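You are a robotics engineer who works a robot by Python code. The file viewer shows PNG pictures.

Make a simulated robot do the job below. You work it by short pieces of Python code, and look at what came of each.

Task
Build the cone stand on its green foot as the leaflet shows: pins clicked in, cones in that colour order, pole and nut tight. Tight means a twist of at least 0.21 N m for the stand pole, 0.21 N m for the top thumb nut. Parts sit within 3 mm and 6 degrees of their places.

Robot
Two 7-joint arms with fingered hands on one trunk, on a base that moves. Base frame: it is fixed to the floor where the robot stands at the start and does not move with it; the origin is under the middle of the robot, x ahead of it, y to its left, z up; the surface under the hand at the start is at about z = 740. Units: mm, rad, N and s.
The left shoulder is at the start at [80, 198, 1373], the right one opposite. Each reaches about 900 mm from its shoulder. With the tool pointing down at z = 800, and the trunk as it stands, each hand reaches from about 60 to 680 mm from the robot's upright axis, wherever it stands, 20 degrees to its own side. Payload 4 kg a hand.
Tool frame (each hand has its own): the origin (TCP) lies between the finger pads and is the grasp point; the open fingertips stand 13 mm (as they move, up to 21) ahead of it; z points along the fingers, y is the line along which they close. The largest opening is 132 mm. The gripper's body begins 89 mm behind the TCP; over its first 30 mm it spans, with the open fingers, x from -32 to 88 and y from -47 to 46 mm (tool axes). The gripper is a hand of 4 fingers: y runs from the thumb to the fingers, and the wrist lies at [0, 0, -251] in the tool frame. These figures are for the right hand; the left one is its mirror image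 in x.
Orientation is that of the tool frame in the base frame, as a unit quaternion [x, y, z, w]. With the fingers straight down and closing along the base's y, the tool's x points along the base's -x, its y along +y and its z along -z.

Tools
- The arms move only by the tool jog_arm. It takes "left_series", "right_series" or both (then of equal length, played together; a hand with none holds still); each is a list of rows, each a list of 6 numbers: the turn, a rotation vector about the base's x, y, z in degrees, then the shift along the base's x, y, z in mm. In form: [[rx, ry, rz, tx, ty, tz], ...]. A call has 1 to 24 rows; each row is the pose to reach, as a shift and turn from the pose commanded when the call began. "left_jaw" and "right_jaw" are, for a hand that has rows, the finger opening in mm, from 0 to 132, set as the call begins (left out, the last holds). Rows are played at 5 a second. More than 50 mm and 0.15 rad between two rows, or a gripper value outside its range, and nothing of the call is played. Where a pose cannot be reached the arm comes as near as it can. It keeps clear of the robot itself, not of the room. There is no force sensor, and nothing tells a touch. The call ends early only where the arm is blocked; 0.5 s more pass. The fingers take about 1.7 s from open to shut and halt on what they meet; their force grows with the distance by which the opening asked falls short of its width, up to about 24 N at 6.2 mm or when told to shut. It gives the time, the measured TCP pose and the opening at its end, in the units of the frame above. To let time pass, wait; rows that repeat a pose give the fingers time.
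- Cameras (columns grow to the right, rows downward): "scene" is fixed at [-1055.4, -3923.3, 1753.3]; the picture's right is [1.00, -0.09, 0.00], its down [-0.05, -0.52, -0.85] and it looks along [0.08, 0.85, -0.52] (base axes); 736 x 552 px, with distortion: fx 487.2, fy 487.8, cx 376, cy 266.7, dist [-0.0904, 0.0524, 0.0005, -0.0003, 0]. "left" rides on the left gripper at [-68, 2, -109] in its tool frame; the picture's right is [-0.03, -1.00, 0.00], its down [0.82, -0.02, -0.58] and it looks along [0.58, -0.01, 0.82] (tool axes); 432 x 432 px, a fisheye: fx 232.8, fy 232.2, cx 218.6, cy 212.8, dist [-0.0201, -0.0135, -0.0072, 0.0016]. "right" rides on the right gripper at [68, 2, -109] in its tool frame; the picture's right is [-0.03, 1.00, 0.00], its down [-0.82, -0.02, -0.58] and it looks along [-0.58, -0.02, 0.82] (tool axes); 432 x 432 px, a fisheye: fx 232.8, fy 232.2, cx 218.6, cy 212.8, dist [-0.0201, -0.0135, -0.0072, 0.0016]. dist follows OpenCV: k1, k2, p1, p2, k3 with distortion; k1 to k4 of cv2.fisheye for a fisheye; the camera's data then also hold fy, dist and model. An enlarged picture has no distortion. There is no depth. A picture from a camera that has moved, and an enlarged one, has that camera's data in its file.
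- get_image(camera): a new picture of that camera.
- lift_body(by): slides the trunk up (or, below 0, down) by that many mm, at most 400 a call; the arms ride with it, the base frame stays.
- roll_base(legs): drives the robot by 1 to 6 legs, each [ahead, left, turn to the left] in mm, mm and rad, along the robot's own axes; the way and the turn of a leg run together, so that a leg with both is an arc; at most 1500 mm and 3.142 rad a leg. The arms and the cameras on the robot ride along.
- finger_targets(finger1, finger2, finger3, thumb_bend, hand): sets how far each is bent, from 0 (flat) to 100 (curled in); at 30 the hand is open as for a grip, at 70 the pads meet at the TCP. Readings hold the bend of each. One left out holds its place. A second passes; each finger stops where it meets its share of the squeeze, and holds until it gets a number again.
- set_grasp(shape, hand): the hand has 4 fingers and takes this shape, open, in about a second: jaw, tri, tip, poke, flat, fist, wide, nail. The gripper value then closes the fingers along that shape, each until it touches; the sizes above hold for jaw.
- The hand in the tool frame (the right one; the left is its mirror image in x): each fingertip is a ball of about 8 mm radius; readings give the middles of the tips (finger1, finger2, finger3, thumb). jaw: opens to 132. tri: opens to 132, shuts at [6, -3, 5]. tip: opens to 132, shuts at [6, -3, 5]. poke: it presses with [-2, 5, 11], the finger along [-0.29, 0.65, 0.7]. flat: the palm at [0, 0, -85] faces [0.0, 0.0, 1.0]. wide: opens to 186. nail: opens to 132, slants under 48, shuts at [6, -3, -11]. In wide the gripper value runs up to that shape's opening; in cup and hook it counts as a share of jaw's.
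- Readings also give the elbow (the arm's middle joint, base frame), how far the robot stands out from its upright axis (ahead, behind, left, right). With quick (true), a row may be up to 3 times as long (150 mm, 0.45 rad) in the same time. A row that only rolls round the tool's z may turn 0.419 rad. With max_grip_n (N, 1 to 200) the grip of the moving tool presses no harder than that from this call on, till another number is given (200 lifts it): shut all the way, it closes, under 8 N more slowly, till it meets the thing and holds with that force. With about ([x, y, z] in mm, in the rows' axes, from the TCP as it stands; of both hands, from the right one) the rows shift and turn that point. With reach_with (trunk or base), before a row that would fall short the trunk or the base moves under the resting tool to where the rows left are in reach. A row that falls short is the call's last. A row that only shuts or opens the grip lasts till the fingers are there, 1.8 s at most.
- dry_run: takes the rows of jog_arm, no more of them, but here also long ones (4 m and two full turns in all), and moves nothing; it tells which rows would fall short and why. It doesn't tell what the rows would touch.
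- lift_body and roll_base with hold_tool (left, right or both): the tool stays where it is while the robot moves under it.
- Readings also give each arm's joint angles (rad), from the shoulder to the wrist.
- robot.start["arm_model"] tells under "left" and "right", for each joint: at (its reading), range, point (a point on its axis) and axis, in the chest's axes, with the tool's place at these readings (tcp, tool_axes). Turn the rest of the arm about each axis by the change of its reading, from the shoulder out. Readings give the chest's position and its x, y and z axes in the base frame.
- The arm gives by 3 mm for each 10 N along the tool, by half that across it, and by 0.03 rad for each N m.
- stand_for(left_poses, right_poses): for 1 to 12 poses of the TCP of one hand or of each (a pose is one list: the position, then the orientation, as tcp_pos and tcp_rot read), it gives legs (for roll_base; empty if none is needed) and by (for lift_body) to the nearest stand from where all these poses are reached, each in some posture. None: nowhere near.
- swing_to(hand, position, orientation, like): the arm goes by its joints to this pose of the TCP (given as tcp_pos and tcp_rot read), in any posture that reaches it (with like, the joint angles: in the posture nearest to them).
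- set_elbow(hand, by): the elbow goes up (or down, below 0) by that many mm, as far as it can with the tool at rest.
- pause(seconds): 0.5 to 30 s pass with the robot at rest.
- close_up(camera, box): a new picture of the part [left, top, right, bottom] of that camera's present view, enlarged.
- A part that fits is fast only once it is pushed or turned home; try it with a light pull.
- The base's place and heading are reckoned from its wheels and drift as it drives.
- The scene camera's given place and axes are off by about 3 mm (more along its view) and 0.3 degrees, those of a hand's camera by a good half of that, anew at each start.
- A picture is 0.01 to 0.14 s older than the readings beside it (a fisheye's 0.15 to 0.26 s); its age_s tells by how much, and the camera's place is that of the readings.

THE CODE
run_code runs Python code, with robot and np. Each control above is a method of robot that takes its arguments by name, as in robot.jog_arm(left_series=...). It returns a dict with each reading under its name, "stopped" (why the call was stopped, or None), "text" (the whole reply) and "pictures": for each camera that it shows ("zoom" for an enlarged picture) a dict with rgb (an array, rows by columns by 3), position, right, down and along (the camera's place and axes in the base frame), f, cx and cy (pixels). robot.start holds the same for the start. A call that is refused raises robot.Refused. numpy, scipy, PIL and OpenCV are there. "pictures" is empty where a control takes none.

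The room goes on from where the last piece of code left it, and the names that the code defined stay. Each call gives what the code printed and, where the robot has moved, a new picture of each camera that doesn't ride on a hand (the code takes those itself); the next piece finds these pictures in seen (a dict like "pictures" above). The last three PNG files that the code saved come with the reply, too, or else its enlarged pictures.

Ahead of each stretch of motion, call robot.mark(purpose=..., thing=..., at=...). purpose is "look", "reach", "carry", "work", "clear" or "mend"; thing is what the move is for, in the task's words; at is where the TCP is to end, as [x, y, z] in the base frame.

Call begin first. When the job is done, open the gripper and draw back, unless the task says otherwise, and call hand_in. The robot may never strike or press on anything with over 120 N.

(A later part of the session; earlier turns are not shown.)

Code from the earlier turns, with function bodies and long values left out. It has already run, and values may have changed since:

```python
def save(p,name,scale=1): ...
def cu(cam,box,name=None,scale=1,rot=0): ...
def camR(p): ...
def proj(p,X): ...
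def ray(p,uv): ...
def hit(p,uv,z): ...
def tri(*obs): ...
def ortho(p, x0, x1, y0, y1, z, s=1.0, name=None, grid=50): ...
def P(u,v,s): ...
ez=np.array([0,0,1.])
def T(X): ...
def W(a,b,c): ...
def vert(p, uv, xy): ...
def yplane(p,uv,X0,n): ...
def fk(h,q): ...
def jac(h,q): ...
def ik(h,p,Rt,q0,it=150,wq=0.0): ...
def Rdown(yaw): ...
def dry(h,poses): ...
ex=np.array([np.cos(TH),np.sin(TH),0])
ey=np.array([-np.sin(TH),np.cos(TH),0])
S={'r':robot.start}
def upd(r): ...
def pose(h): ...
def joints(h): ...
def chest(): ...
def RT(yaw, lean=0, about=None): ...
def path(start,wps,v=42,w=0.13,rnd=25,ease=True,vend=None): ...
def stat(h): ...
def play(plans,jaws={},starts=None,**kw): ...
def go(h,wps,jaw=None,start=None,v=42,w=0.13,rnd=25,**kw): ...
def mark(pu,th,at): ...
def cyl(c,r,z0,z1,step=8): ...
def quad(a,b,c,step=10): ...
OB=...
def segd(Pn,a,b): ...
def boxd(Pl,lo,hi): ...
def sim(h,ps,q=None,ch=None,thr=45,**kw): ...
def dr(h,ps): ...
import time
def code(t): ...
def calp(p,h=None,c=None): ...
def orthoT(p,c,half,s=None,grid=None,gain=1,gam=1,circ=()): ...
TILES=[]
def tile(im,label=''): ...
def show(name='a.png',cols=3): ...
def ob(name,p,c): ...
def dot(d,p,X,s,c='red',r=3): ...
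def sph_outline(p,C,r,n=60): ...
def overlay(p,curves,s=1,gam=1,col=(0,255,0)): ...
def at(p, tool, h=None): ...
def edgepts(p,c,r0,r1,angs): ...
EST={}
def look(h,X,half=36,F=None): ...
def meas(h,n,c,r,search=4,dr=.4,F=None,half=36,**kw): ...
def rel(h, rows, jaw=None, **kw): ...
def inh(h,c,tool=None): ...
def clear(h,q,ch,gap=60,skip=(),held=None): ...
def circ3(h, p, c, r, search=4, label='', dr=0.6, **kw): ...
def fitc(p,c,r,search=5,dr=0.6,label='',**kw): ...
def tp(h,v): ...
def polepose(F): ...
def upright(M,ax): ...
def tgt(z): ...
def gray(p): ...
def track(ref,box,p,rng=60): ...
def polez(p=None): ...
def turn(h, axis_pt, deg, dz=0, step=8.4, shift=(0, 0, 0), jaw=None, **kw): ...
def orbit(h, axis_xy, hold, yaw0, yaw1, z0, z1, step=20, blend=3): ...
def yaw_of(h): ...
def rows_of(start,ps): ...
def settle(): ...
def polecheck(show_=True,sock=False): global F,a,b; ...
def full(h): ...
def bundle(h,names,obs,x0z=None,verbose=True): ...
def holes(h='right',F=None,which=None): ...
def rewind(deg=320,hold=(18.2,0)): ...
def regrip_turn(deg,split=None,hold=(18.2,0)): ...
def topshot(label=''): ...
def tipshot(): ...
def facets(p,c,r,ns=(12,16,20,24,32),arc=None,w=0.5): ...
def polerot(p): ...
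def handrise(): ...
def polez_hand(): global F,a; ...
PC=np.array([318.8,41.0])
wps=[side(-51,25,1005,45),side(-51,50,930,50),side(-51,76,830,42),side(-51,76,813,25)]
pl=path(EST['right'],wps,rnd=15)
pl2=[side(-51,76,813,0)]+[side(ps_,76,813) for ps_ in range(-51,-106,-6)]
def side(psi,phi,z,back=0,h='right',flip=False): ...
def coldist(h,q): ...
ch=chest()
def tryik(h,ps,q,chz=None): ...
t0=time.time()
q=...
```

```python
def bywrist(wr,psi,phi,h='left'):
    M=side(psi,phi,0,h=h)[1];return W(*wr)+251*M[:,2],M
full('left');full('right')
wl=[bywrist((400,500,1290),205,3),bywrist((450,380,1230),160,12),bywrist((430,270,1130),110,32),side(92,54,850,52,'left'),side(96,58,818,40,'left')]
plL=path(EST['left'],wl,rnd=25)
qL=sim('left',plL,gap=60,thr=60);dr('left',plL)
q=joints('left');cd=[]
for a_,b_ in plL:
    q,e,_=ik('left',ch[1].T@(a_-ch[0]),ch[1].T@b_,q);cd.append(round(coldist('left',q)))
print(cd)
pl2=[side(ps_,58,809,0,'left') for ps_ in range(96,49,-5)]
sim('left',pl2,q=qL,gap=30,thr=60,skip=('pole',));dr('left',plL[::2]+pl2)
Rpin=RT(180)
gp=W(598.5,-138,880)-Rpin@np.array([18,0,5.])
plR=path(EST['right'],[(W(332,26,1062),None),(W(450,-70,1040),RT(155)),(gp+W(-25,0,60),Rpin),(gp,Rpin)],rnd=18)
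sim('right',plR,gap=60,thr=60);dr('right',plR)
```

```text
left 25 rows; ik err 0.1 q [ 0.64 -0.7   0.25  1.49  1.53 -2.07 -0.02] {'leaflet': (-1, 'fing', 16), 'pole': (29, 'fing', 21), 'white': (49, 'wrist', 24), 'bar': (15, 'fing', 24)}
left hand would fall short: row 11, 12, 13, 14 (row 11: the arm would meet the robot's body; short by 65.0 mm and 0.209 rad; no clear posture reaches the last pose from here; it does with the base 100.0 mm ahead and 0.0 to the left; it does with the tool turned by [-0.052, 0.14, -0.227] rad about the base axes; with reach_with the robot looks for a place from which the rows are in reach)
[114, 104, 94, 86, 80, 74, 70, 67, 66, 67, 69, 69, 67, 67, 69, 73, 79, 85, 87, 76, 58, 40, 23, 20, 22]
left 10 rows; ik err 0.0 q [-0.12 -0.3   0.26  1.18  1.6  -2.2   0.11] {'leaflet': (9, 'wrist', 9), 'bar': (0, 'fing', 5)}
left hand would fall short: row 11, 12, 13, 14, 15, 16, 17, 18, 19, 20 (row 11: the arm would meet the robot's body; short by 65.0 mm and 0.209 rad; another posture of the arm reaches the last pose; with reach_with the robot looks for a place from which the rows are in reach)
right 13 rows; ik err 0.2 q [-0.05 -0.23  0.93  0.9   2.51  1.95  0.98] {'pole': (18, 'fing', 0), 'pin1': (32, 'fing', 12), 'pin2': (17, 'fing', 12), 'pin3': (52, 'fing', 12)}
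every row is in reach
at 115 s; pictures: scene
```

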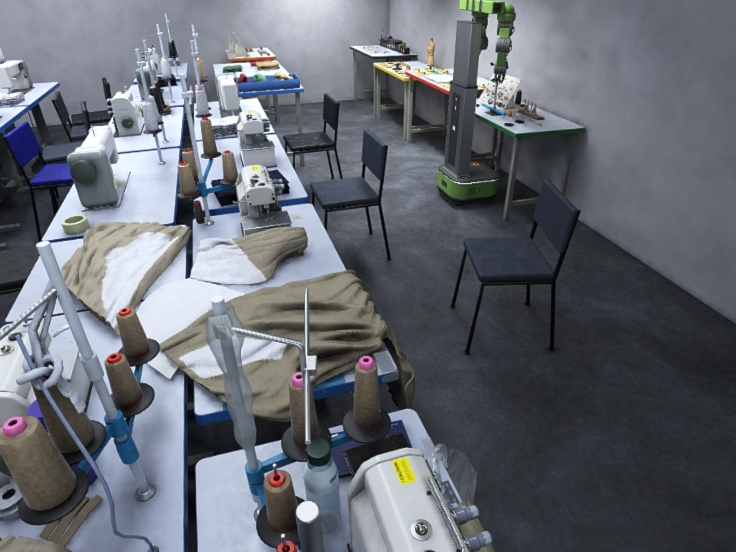

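```python
wl=[bywrist((390,500,1300),205,0),bywrist((440,370,1260),150,4),bywrist((425,270,1190),98,24),side(78,48,875,45,'left'),side(84,58,822,18,'left')]
plL=path(EST['left'],wl,rnd=25)
qL=sim('left',plL,gap=60,thr=60);dr('left',plL)
q=joints('left');cd=[]
for a_,b_ in plL:
    q,e,_=ik('left',ch[1].T@(a_-ch[0]),ch[1].T@b_,q);cd.append(round(coldist('left',q)))
print(cd)
for p0_ in (88,92,96):
    pl2=[side(ps_,58,809,0,'left') for ps_ in range(p0_,51,-8)]
    sim('left',pl2,q=qL,gap=30,thr=60,skip=('pole',));dr('left',plL[::2]+pl2)
```

```text
left 27 rows; ik err 0.0 q [ 0.27 -0.59  0.2   1.5   1.56 -1.98  0.07] {'leaflet': (49, 'fing', 17), 'pole': (20, 'fing', 26), 'bar': (20, 'fing', 26)}
left hand would fall short: row 5, 6, 7, 8, 9, 10, 11, 12, 13, 14, 15 (row 5: the arm would meet the robot's body; short by 27.0 mm and 0.157 rad; the last pose is in reach with the trunk moved by -550.0 mm; with reach_with the robot looks for a place from which the rows are in reach)
[114, 104, 93, 83, 74, 68, 62, 58, 55, 54, 54, 57, 58, 58, 60, 63, 67, 73, 80, 85, 85, 80, 75, 73, 71, 70, 71]
left 5 rows; ik err 0.1 q [-0.08 -0.31  0.2   1.26  1.6  -2.16  0.11] {'leaflet': (22, 'wrist', 4), 'bar': (0, 'fing', 2)}
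left hand would fall short: row 5, 6, 7, 8, 9, 10, 11, 12, 13, 14, 15, 16, 17, 18, 19, 20 (row 5: the arm would meet the robot's body; short by 27.0 mm and 0.157 rad; another posture of the arm reaches the last pose; with reach_with the robot looks for a place from which the rows are in reach)
left 6 rows; ik err 0.2 q [-0.11 -0.28  0.2   1.23  1.61 -2.2   0.12] {'leaflet': (12, 'wrist', 5), 'bar': (0, 'fing', 3)}
left hand would fall short: row 5, 6, 7, 8, 9, 10, 11, 12, 13, 14, 15, 16, 17, 18, 19, 20, 21 (row 5: the arm would meet the robot's body; short by 27.0 mm and 0.157 rad; another posture of the arm reaches the last pose; with reach_with the robot looks for a place from which the rows are in reach)
left 6 rows; ik err 0.0 q [-0.08 -0.31  0.2   1.27  1.6  -2.16  0.11] {'leaflet': (22, 'wrist', 5), 'bar': (0, 'fing', 3)}
left hand would fall short: row 5, 6, 7, 8, 9, 10, 11, 12, 13, 14, 15, 16, 17, 18, 19, 20, 21 (row 5: the arm would meet the robot's body; short by 27.0 mm and 0.157 rad; another posture of the arm reaches the last pose; with reach_with the robot looks for a place from which the rows are in reach)
at 115 s; pictures: scene
```

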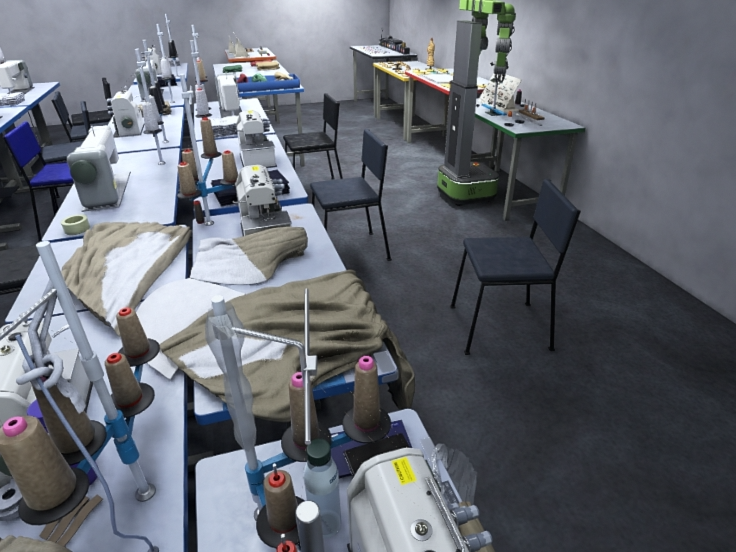

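```python
def cds(h,ps,q=None):
    ch=chest();q=joints(h) if q is None else q;cd=[]
    for a_,b_ in ps:
        q,e,_=ik(h,ch[1].T@(a_-ch[0]),ch[1].T@b_,q);cd.append(round(coldist(h,q)))
    print('column',min(cd),int(np.argmin(cd)))
wl=[bywrist((410,510,1300),205,0),bywrist((475,385,1255),150,4),bywrist((445,270,1185),96,24),side(78,48,875,45,'left'),side(84,58,822,18,'left')]
plL=path(EST['left'],wl,rnd=25,w=0.14)
qL=sim('left',plL,gap=60,thr=60);dr('left',plL);cds('left',plL)
for p0_ in (88,92,96):
    pl2=[side(ps_,58,809,0,'left') for ps_ in range(p0_,51,-8)]
    cds('left',pl2,qL);dr('left',plL[::2]+pl2)
```

```text
left 25 rows; ik err 0.0 q [ 0.27 -0.6   0.23  1.48  1.56 -1.98  0.07] {'leaflet': (23, 'fing', 12), 'pole': (20, 'fing', 24), 'bar': (20, 'fing', 24)}
left hand would fall short: row 11, 12, 13, 14 (row 11: the arm would meet the robot's body; short by 33.0 mm and 0.122 rad; the last pose is in reach with the trunk moved by -550.0 mm; with reach_with the robot looks for a place from which the rows are in reach)
column 69 7
column 80 0
left hand would fall short: row 11, 12, 13, 14, 15, 16, 17 (row 11: the arm would meet the robot's body; short by 33.0 mm and 0.122 rad; another posture of the arm reaches the last pose; with reach_with the robot looks for a place from which the rows are in reach)
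column 74 0
left hand would fall short: row 11, 12, 13, 14, 15, 16, 17, 18 (row 11: the arm would meet the robot's body; short by 33.0 mm and 0.122 rad; another posture of the arm reaches the last pose; with reach_with the robot looks for a place from which the rows are in reach)
column 68 0
left hand would fall short: row 11, 12, 13, 14, 15, 16, 17, 18 (row 11: the arm would meet the robot's body; short by 33.0 mm and 0.122 rad; another posture of the arm reaches the last pose; with reach_with the robot looks for a place from which the rows are in reach)
at 115 s; pictures: scene
```

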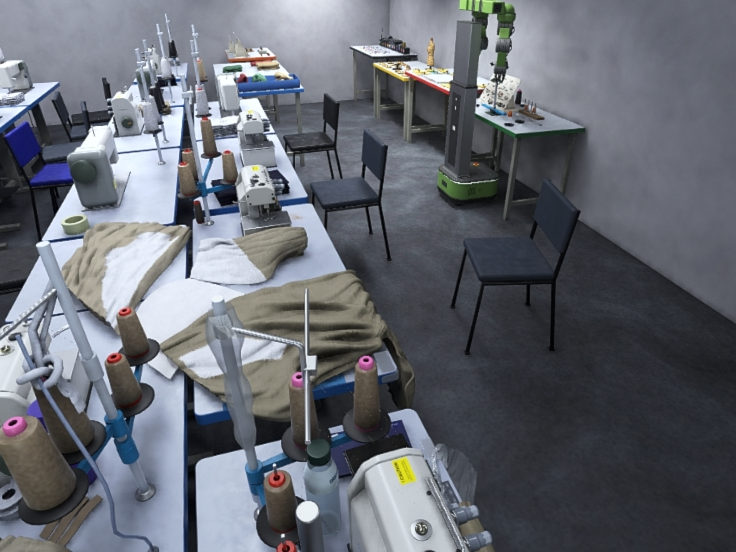

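```python
def drq(h,ps,n=23):
    k=int(np.ceil(len(ps)/n));sub=ps[k-1::k]
    if len(ps)%k: sub=sub+ps[-1:]
    return robot.dry_run(**{h+'_series':rows_of(pose(h),sub)})['text'].split('\n')[0]
pre=path(EST['left'],[bywrist((410,510,1300),205,0),bywrist((475,385,1255),150,4),bywrist((450,250,1185),88,24)],rnd=25,w=0.14)
for phi in (48,53,58):
  for p0_ in (70,78,86,94):
    pl=pre[1::2]+[pre[-1],side(68,phi-8,875,25,'left'),side(68,phi,825,10,'left'),side(p0_,phi,809,0,'left'),side(52,phi,809,0,'left')]
    t=drq('left',pl);print(phi,p0_,len(pl),t[:130])
```

```text
48 70 15 every row is in reach
48 78 15 every row is in reach
48 86 15 every row is in reach
48 94 15 every row is in reach
53 70 15 every row is in reach
53 78 15 every row is in reach
53 86 15 every row is in reach
53 94 15 every row is in reach
58 70 15 every row is in reach
58 78 15 every row is in reach
58 86 15 every row is in reach
58 94 15 left hand would fall short: row 14, 15 (row 14: the arm would meet the robot's body; short by 9.0 mm and 0.192 rad; another postur
at 115 s; pictures: scene
```

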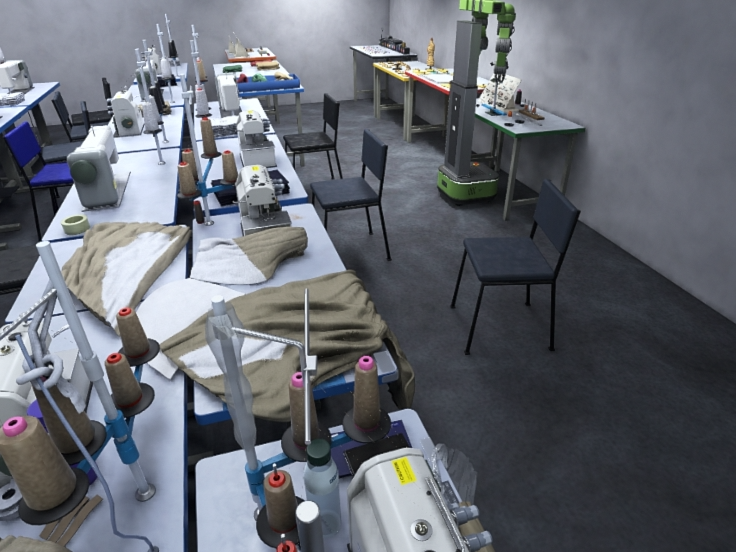

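```python
wl=[bywrist((410,510,1300),205,0),bywrist((475,385,1262),150,3),bywrist((448,250,1195),90,22),side(76,46,885,25,'left'),side(90,55,822,5,'left')]
plL=path(EST['left'],wl,rnd=22,w=0.14)
qL=sim('left',plL,gap=56,thr=60);t1=drq('left',plL);print(t1);cds('left',plL)
t2=drq('left',plL[::2]+[side(92,55,808,0,'left'),side(70,55,808,0,'left'),side(50,55,808,0,'left')]);print(t2)
if 'every' in t1 and 'every' in t2:
    mark('clear','stand pole',W(332,26,1062))
    upd(robot.set_grasp(shape='jaw',hand='right'))
    full('right')
    plR=path(EST['right'],[(W(332,26,1066),None),(W(450,-70,1045),RT(155)),(gp+W(-25,0,60),Rpin),(gp,Rpin)],rnd=18)
    mark('reach','stand pole',wl[-1][0])
    play({'left':plL,'right':plR},{'left':56,'right':70},{'left':EST['left'],'right':EST['right']})
    FL=full('left');save(FL,'b.png',2);print(T(EST['left'][0]),T(wl[-1][0]))
    save(look('scene',W(318,90,860),25),'c.png',1.5)
```

```text
left 27 rows; ik err 0.0 q [ 0.16 -0.67  0.19  1.6   1.48 -1.73  0.06] {'leaflet': (31, 'fing', 12), 'pole': (15, 'fing', 23), 'bar': (21, 'fing', 26)}
left hand would fall short: row 14 (row 14: the arm would meet the robot's body; short by 10.0 mm and 0.035 rad; the last pose is in reach with the trunk moved by -600.0 mm; with reach_with the robot looks for a place from which the rows are in reach)
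column 67 8
left hand would fall short: row 14 (row 14: the arm would meet the robot's body; short by 12.0 mm and 0.052 rad; another posture of the arm reaches the last pose; with reach_with the robot looks for a place from which the rows are in reach)
at 115 s; pictures: scene
```

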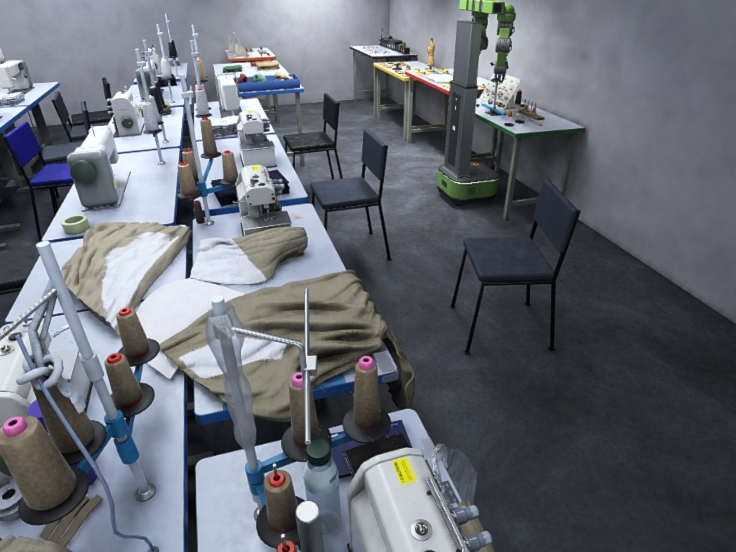

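```python
wl=[bywrist((410,510,1300),205,0),bywrist((475,385,1262),150,3),bywrist((448,250,1195),90,22),side(75,46,885,22,'left'),side(85,55,820,0,'left')]
plL=path(EST['left'],wl,rnd=22,w=0.14)
qL=sim('left',plL,gap=56,thr=60);t1=drq('left',plL);print(t1)
t2=drq('left',plL[::2]+[side(90,55,808,0,'left'),side(70,55,808,0,'left'),side(48,55,808,0,'left')]);print(t2)
if 'every' in t1 and 'every' in t2:
    mark('clear','stand pole',W(332,26,1062))
    upd(robot.set_grasp(shape='jaw',hand='right'))
    full('right')
    plR=path(EST['right'],[(W(332,26,1066),None),(W(450,-70,1045),RT(155)),(gp+W(-25,0,60),Rpin),(gp,Rpin)],rnd=18)
    mark('reach','stand pole',wl[-1][0])
    play({'left':plL,'right':plR},{'left':56,'right':70},{'left':EST['left'],'right':EST['right']})
    FL=full('left');save(FL,'b.png',2);print(T(EST['left'][0]),T(wl[-1][0]))
    save(look('scene',W(318,90,860),25),'c.png',1.5)
```

```text
left 26 rows; ik err 0.0 q [ 0.09 -0.63  0.2   1.56  1.49 -1.76  0.08] {'leaflet': (31, 'fing', 12), 'pole': (13, 'fing', 22), 'bar': (19, 'fing', 25)}
every row is in reach
every row is in reach
!!  stopped in row 13 (left hand): the arm was blocked (arm near the robot's body); the commanded pose is now the measured one
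left T [ 482.72  376.47 1011.4 ] yaw 150.14 z [  2.29  -2.   -57.22] gap 55.9 q [ 0.51 -0.74  1.25  1.46  1.07 -2.54  1.58] chest [ 134.8    42.38 1430.1 ] t 119.0 stopped in row 13 (left hand): the arm was blocked (arm near the robot's body); the commanded pose is now the measured one
right T [ 600.27 -141.03  915.2 ] yaw 179.55 z [ -0.78   0.21 -57.29] gap 69.5 q [-0.03 -0.36  1.1   0.92  2.45  2.07  0.92] chest [ 134.8    42.38 1430.1 ] t 119.0 stopped in row 13 (left hand): the arm was blocked (arm near the robot's body); the commanded pose is now the measured one
[ 482.99  375.99 1010.58] [319.16  45.08 822.87]
at 120 s; pictures: scene, b.png, c.png
```

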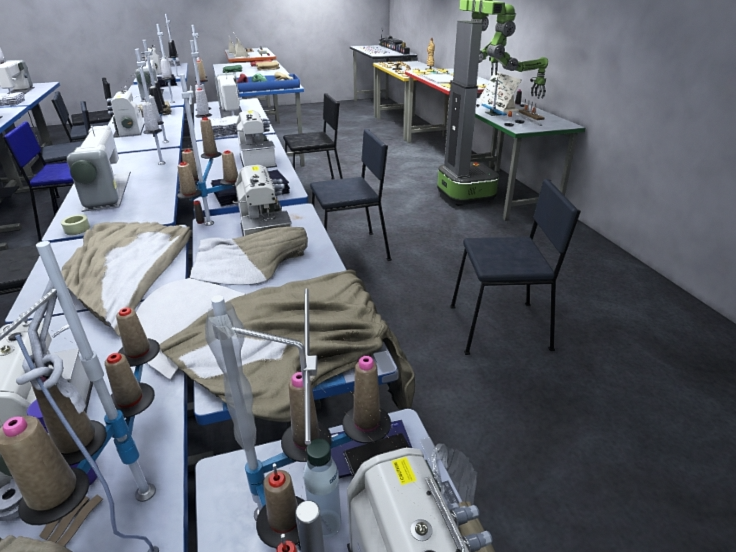

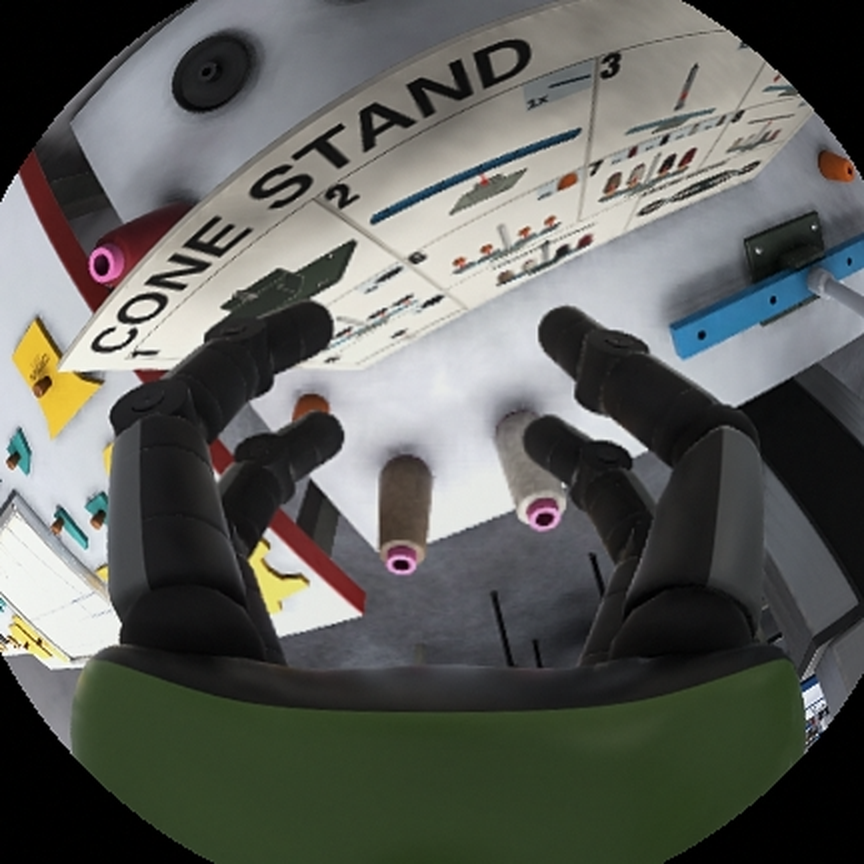

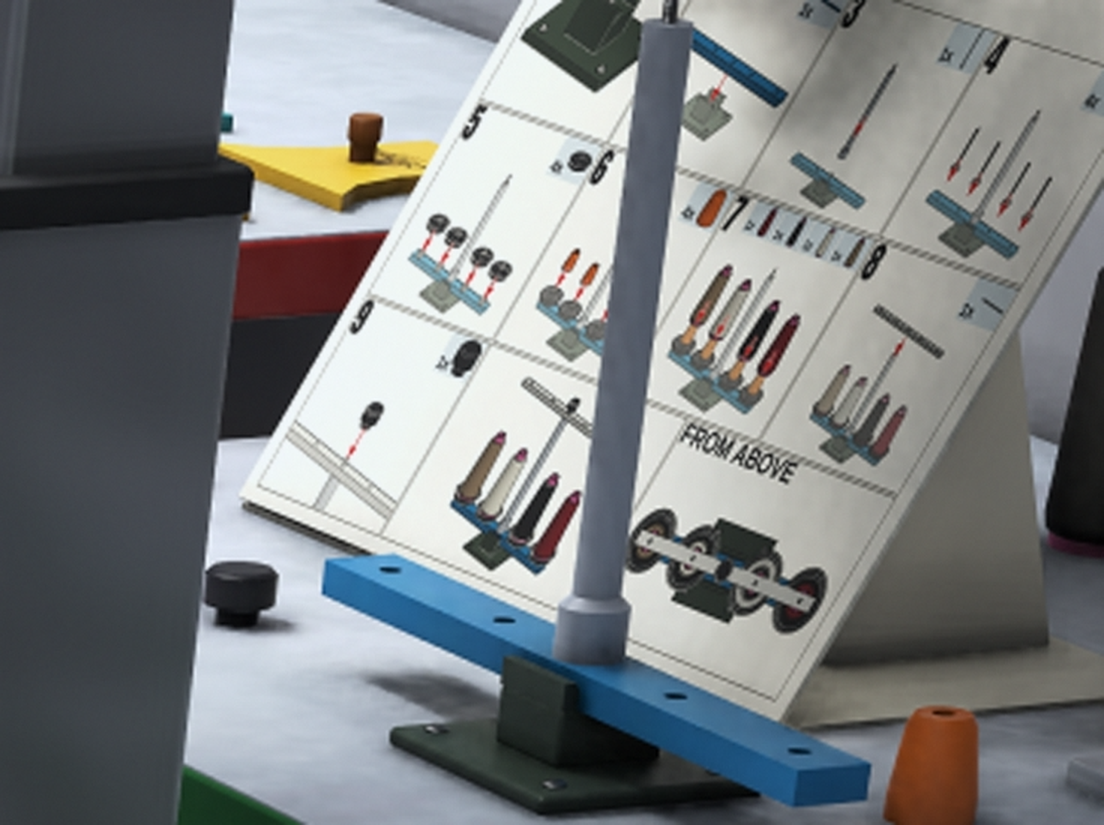

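```python
print(coldist('left',joints('left')),S['r']['left_elbow'],fk('left',joints('left'))[2][2:4])
d4=meas('left','dish4',(724,460,759.5),4.4,F=FL,search=9,gam=.5)
red=meas('left','red',(620,567,867),13,F=FL,search=25,dr=1)
wh=meas('left','white',(275,388,867),13,F=FL,search=10,dr=1)
br=meas('left','brown',(283,514,867),13,F=FL,search=10,dr=1)
holes('left',FL,('h4','h5'))
show(cols=3)
for name,w0 in (('a',[bywrist((505,330,1262),135,5),bywrist((480,240,1215),92,20)]),('b',[bywrist((500,340,1270),150,0),bywrist((490,230,1240),100,12)])):
    wl=w0+[side(75,46,885,22,'left'),side(85,55,820,0,'left')]
    plL=path(EST['left'],wl,rnd=15,w=0.14)
    qL=sim('left',plL,gap=56,thr=60);print(drq('left',plL));cds('left',plL)
```

```text
59.51109114479343 [155.5, 282.0, 1177.8] [[ -20.49  141.2  -123.62]
 [  78.27  196.85 -252.66]]
dish4 720.20 455.07 z759.5 r4.36
red 613.84 557.78 z867.0 r12.49
white 277.09 388.88 z867.0 r12.32
brown 285.82 513.86 z867.0 r12.36
h4 319.46 107.77 z784.3 r4.40
h5 318.63 197.21 z784.3 r4.42
left 16 rows; ik err 0.0 q [ 0.08 -0.73  0.39  1.46  1.48 -1.73  0.06] {'leaflet': (2, 'fing', 2), 'pole': (12, 'fing', 12), 'bar': (19, 'fing', 15)}
every row is in reach
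column 63 0
left 17 rows; ik err 0.0 q [ 0.08 -0.73  0.38  1.46  1.48 -1.73  0.06] {'leaflet': (14, 'fing', 6), 'pole': (13, 'fing', 13), 'bar': (19, 'fing', 16)}
every row is in reach
column 63 0
at 120 s; pictures: scene, a.png
```

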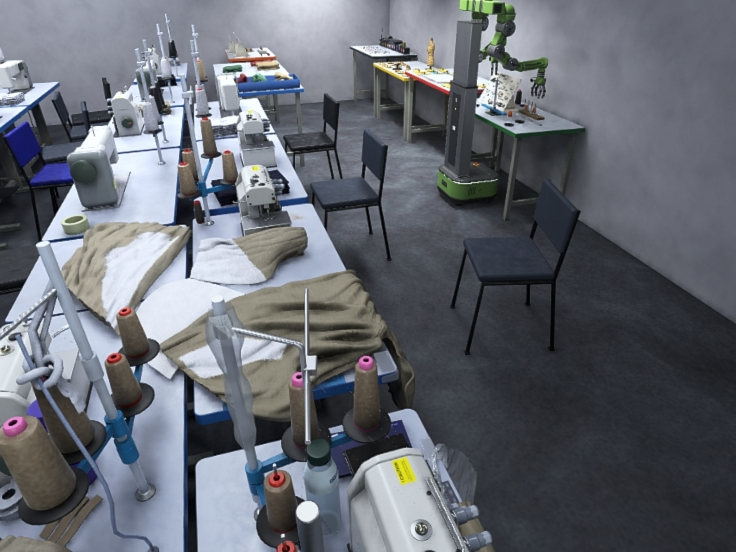

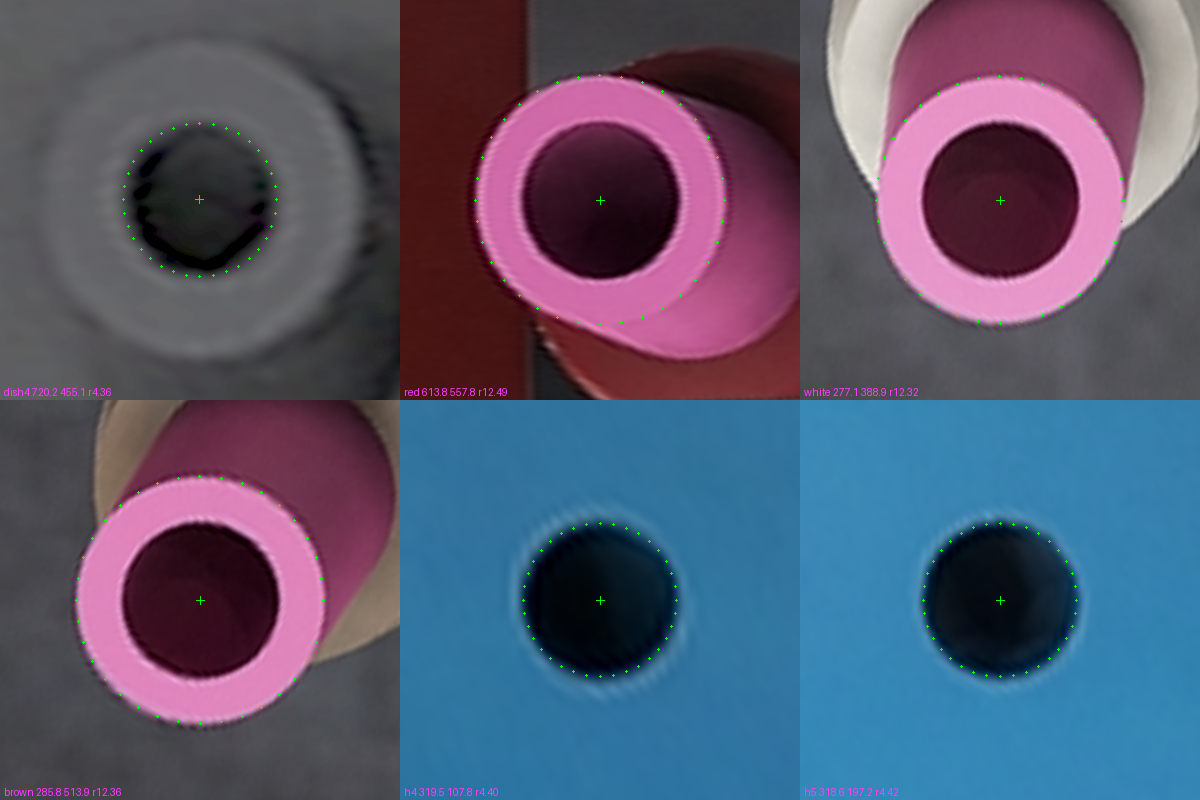

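```python
wl=[bywrist((530,345,1300),150,0),bywrist((530,235,1295),105,6),bywrist((450,205,1200),80,24),side(72,46,885,20,'left'),side(84,55,820,0,'left')]
plL=path(EST['left'],wl,rnd=15,w=0.14,v=38)
qL=sim('left',plL,gap=56,thr=60);t1=drq('left',plL);print(t1)
q=joints('left');cd=[]
for a_,b_ in plL:
    q,e,_=ik('left',ch[1].T@(a_-ch[0]),ch[1].T@b_,q);cd.append(round(coldist('left',q)))
print(cd)
```

```text
left 19 rows; ik err 0.1 q [ 0.08 -0.7   0.35  1.48  1.49 -1.75  0.07] {'leaflet': (19, 'fing', 8), 'pole': (9, 'fing', 14), 'bar': (18, 'fing', 18)}
every row is in reach
[66, 76, 81, 84, 89, 95, 101, 107, 108, 110, 113, 118, 117, 113, 109, 105, 98, 93, 91]
at 120 s; pictures: scene
```

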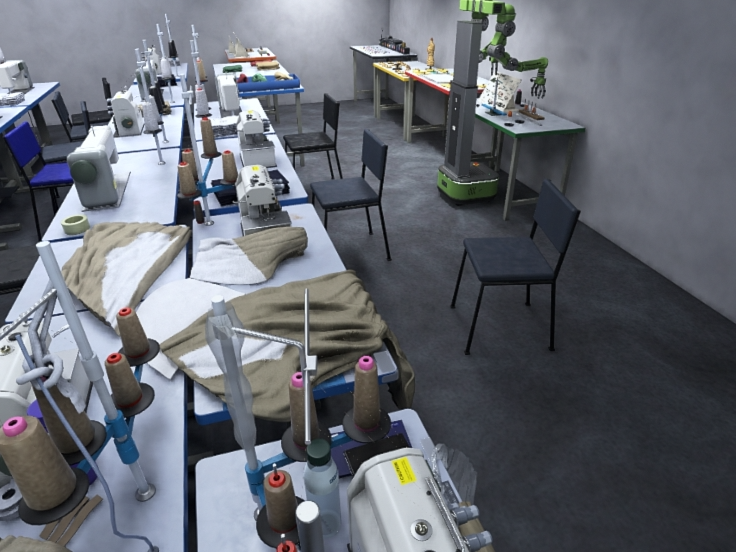

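```python
wl=[bywrist((530,345,1302),150,0),bywrist((525,235,1300),105,6),bywrist((440,220,1210),78,22),side(72,40,915,62,'left'),side(76,50,860,18,'left'),side(84,55,820,0,'left')]
plL=path(EST['left'],wl,rnd=13,w=0.14,v=36)
qL=sim('left',plL,gap=56,thr=60);t1=drq('left',plL);print(t1);cds('left',plL[1:])
if 'every' in t1:
    mark('reach','stand pole',wl[-1][0])
    play({'left':plL},{},{'left':EST['left']})
    FL=full('left');save(FL,'b.png',2);print(T(EST['left'][0]),T(wl[-1][0]))
    save(look('scene',W(318,70,830),18),'c.png',1.5)
```

```text
left 20 rows; ik err 0.0 q [ 0.08 -0.7   0.33  1.49  1.49 -1.76  0.07] {'leaflet': (25, 'fing', 1), 'pole': (17, 'fing', 18), 'bar': (18, 'fing', 19)}
every row is in reach
column 73 0
!!  stopped in row 6 (left hand): the arm was blocked (arm near the robot's body); the commanded pose is now the measured one
left T [ 528.5   319.98 1049.  ] yaw 141.50 z [  0.26  -0.51 -57.3 ] gap 55.9 q [ 0.26 -0.72  1.47  1.26  1.16 -2.69  1.79] chest [ 136.49   41.69 1425.3 ] t 121.3 stopped in row 6 (left hand): the arm was blocked (arm near the robot's body); the commanded pose is now the measured one
[ 527.38  319.15 1049.94] [319.23  45.07 822.87]
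at 122 s; pictures: scene, b.png, c.png
```

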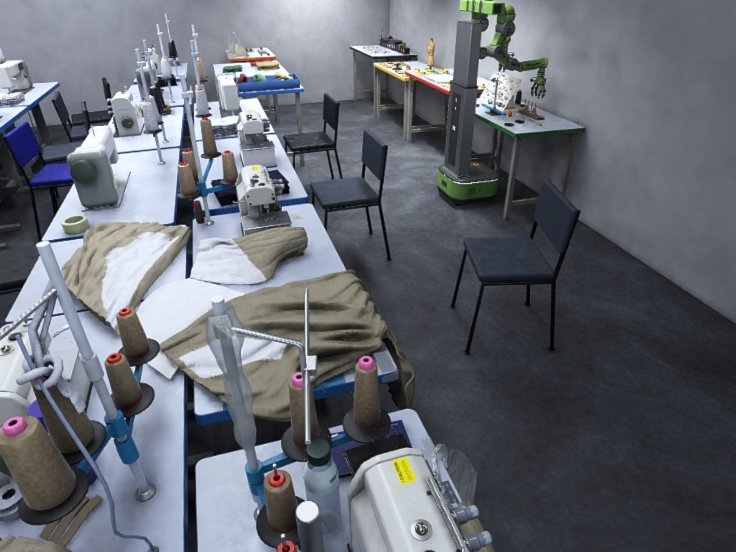

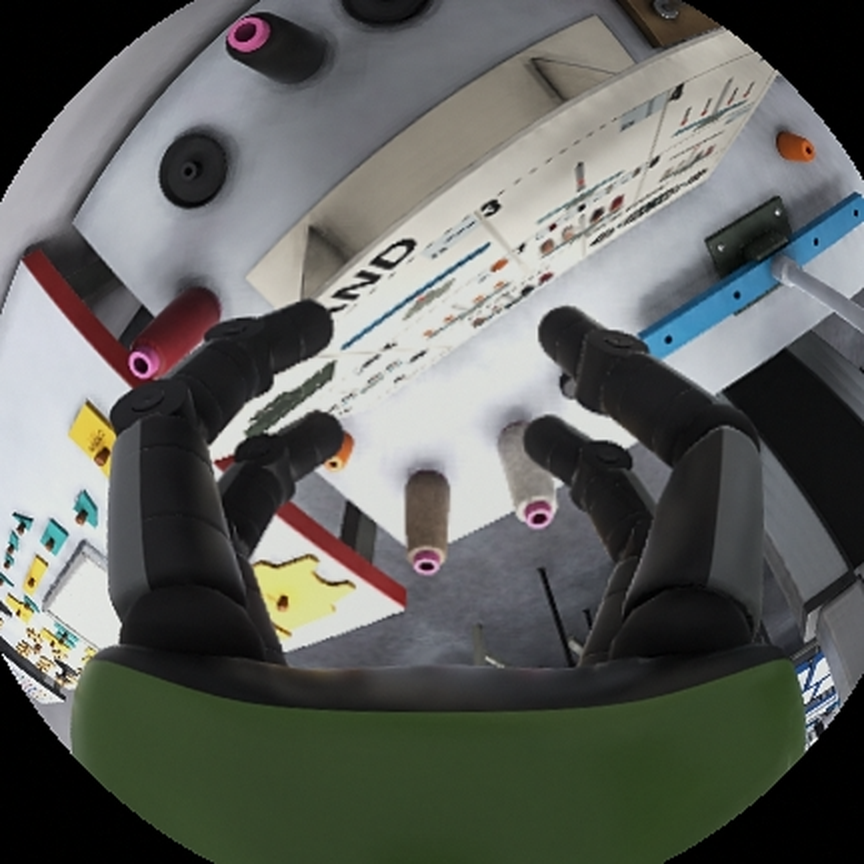

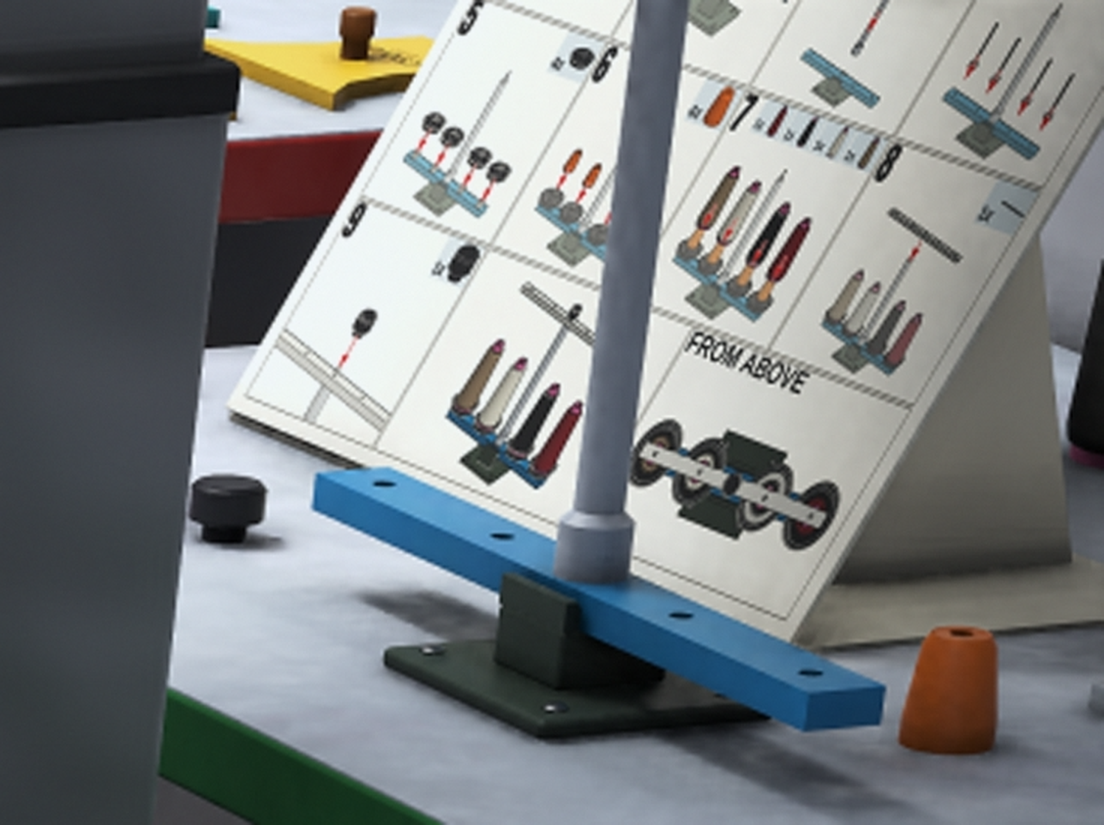

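```python
def coldist(h,q):
    p,M,pts,axs=fk(h,q);wr=p-251*M[:,2]
    Pn=np.array([pts[2],(pts[2]+pts[3])/2,pts[3],(pts[3]+wr)/2,wr])
    return boxd(Pn,(-150,-125,-1400),(-58,125,60)).min()
def qs_(h,ps,q=None):
    ch=chest();q=joints(h) if q is None else q;o=[]
    for a_,b_ in ps:
        q,e,_=ik(h,ch[1].T@(a_-ch[0]),ch[1].T@b_,q);o.append('%.2f/%.2f/%d'%(q[0],q[1],coldist(h,q)))
    print(' '.join(o))
print(coldist('left',joints('left')))
blk=meas('left','black',(730,316,867),12.4,F=FL,search=12,dr=.5);d4=meas('left','dish4',d4,4.4,F=FL,search=5,gam=.5);red2=meas('left','red',red,12.4,F=FL,search=6,dr=.5);TILES.clear()
wl=[bywrist((595,290,1300),135,0),bywrist((585,170,1300),100,0),bywrist((465,165,1235),62,16),side(56,38,915,60,'left'),side(60,47,860,18,'left'),side(74,51,819,0,'left')]
plL=path(EST['left'],wl,rnd=15,w=0.14,v=36)
qL=sim('left',plL,gap=56,thr=60);t1=drq('left',plL);print(t1);qs_('left',plL)
qs_('left',[side(p_,51,807,0,'left') for p_ in (74,80,85,60,45)],qL)
sim('left',[side(p_,51,807,0,'left') for p_ in (80,60,45,42)],qL,gap=25,skip=('pole',))
```

```text
52.676570598952516
black 726.46 313.59 z867.0 r12.90
dish4 720.04 455.22 z759.5 r4.38
red 613.37 557.84 z867.0 r12.49
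left 20 rows; ik err 0.0 q [-0.05 -0.66  0.4   1.47  1.44 -1.83  0.15] {'leaflet': (8, 'fing', 8), 'pole': (9, 'cam', 19), 'bar': (16, 'fing', 19)}
every row is in reach
0.22/-0.65/62 0.16/-0.50/82 0.10/-0.42/94 0.03/-0.43/96 -0.05/-0.44/99 -0.12/-0.43/104 -0.18/-0.44/107 -0.20/-0.53/103 -0.21/-0.62/101 -0.23/-0.69/101 -0.26/-0.75/104 -0.28/-0.79/106 -0.23/-0.80/101 -0.16/-0.80/92 -0.10/-0.78/85 -0.09/-0.73/85 -0.10/-0.68/87 -0.07/-0.66/86 -0.06/-0.66/83 -0.05/-0.66/81
-0.05/-0.63/82 -0.02/-0.68/75 -0.01/-0.72/73 -0.13/-0.51/99 -0.23/-0.38/114
left 4 rows; ik err 0.3 q [-0.26 -0.36  0.41  1.19  1.51 -2.21  0.14] {'leaflet': (12, 'wrist', 3), 'bar': (-1, 'fing', 0)}
at 122 s; pictures: scene, 631_zoom.png, 632_zoom.png, 633_zoom.png
```

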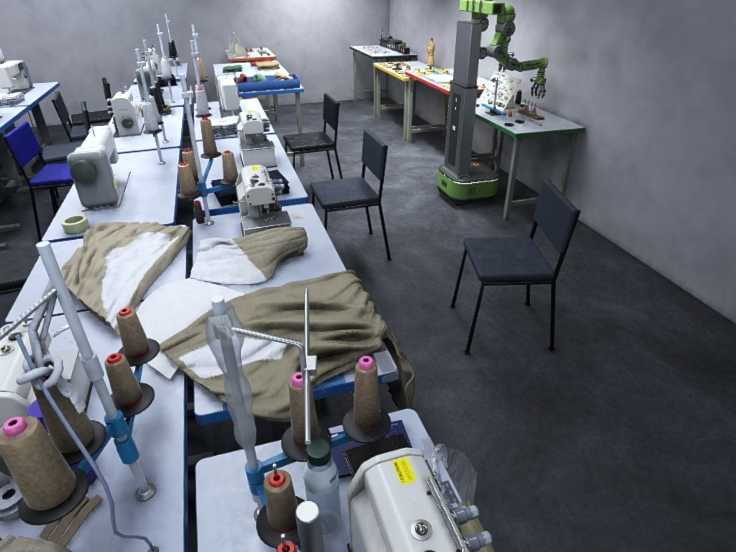

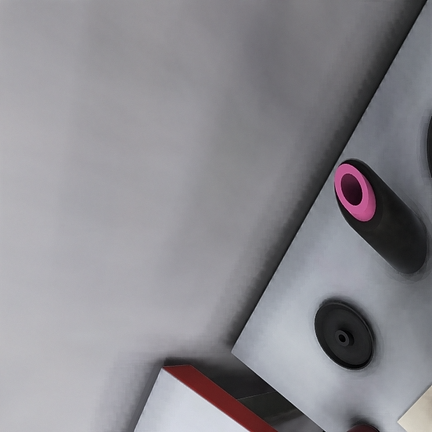

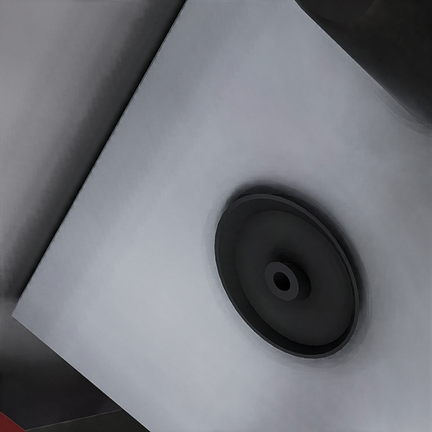

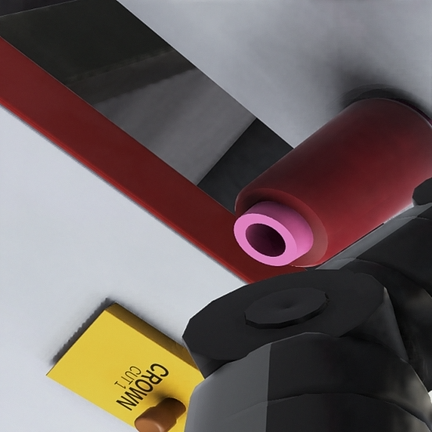

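```python
wl=[bywrist((595,290,1302),135,0),bywrist((585,175,1305),102,0),bywrist((505,160,1292),75,7),bywrist((445,165,1225),60,20),side(56,38,915,60,'left'),side(60,48,860,20,'left'),side(74,52,819,0,'left')]
plL=path(EST['left'],wl,rnd=14,w=0.14,v=36)
qL=sim('left',plL,gap=56,thr=60);t1=drq('left',plL);print(t1)
if 'every' in t1:
    play({'left':plL},{},{'left':EST['left']})
    FL=full('left');save(FL,'b.png',2);print(T(EST['left'][0]),T(wl[-1][0]),coldist('left',joints('left')))
    save(look('scene',W(318,70,830),18),'c.png',1.5)
```

```text
left 21 rows; ik err 0.0 q [-0.03 -0.64  0.38  1.47  1.46 -1.85  0.15] {'leaflet': (27, 'fing', 8), 'pole': (11, 'cam', 20), 'bar': (16, 'fing', 20)}
every row is in reach
left T [317.83  44.84 819.5 ] yaw 73.81 z [-12.77 -43.34 -35.24] gap 55.8 q [-0.02 -0.77  0.63  1.29  1.44 -1.83  0.09] chest [ 135.34   42.05 1424.  ] t 126.4 None
[317.22  45.44 820.8 ] [319.89  44.79 822.08] 76.87363972918116
at 127 s; pictures: scene, b.png, c.png
```

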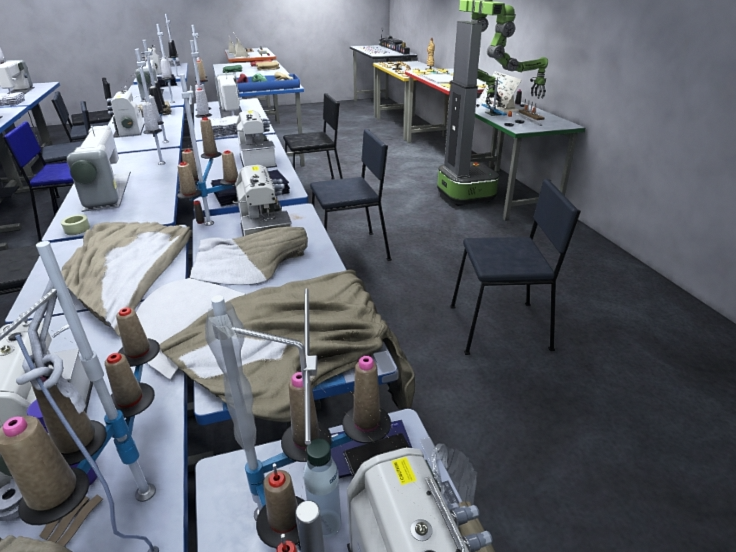

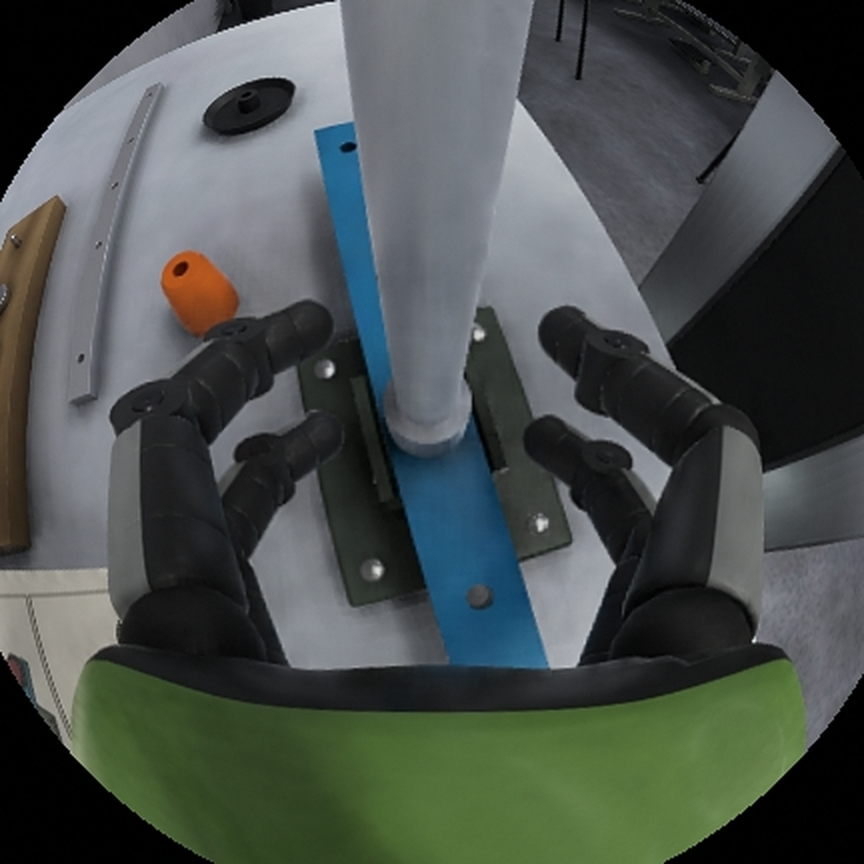

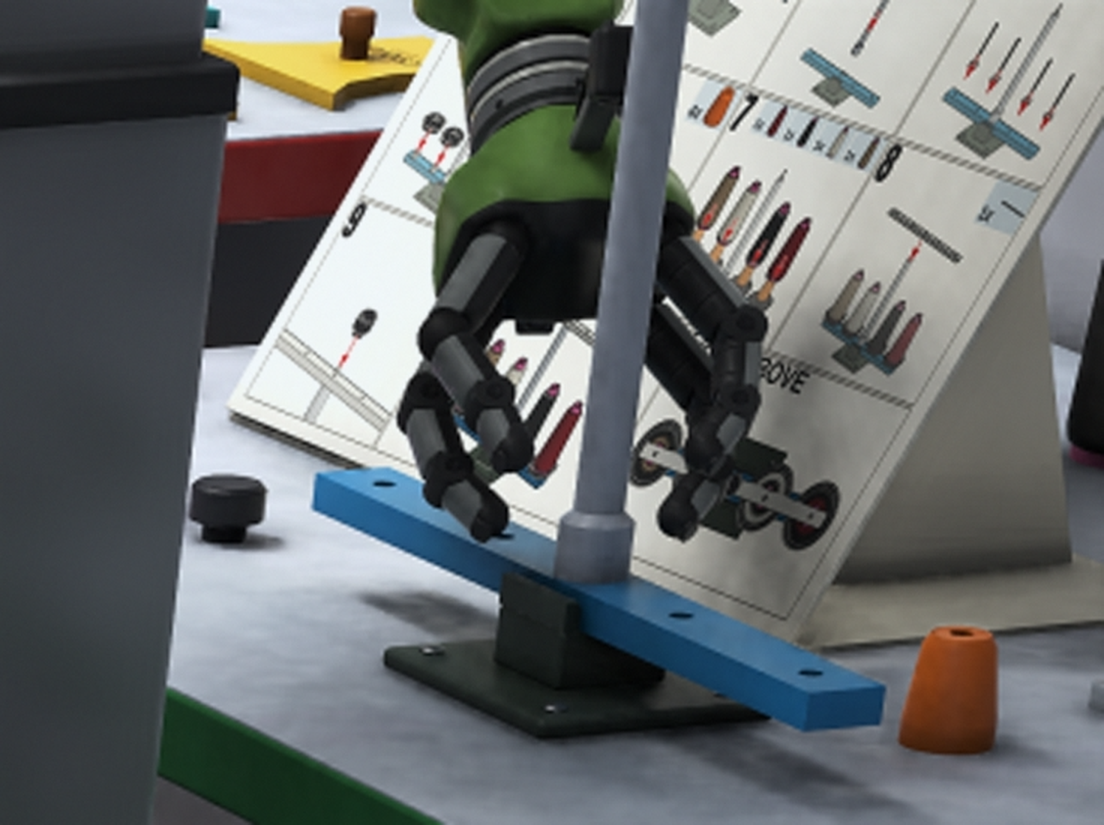

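```python
H=holes('left',FL,('h1','h4'))
sb=meas('left','sockb',(318.8,41,784.3),14,F=FL,search=4,dr=0,arc=(20,130))
st_=meas('left','sockt',(318.8,41,802),14,F=FL,search=4,dr=0,arc=(-10,160))
for c in ((355,87.5,748),(283,87.5,748),(355,-4.5,748)): meas('left','screw',c,4.85,F=FL,dr=.1)
show(cols=4)
```

```text
h1 319.25 -115.95 z784.3 r4.52
h4 317.25 104.63 z784.3 r4.46
sockb 317.90 39.63 z784.3 r14.00
sockt 319.73 43.29 z802.0 r14.00
screw 354.00 86.02 z748.0 r4.91
screw 281.58 85.71 z748.0 r4.84
screw 354.31 -6.80 z748.0 r4.91
at 127 s; pictures: a.png
```

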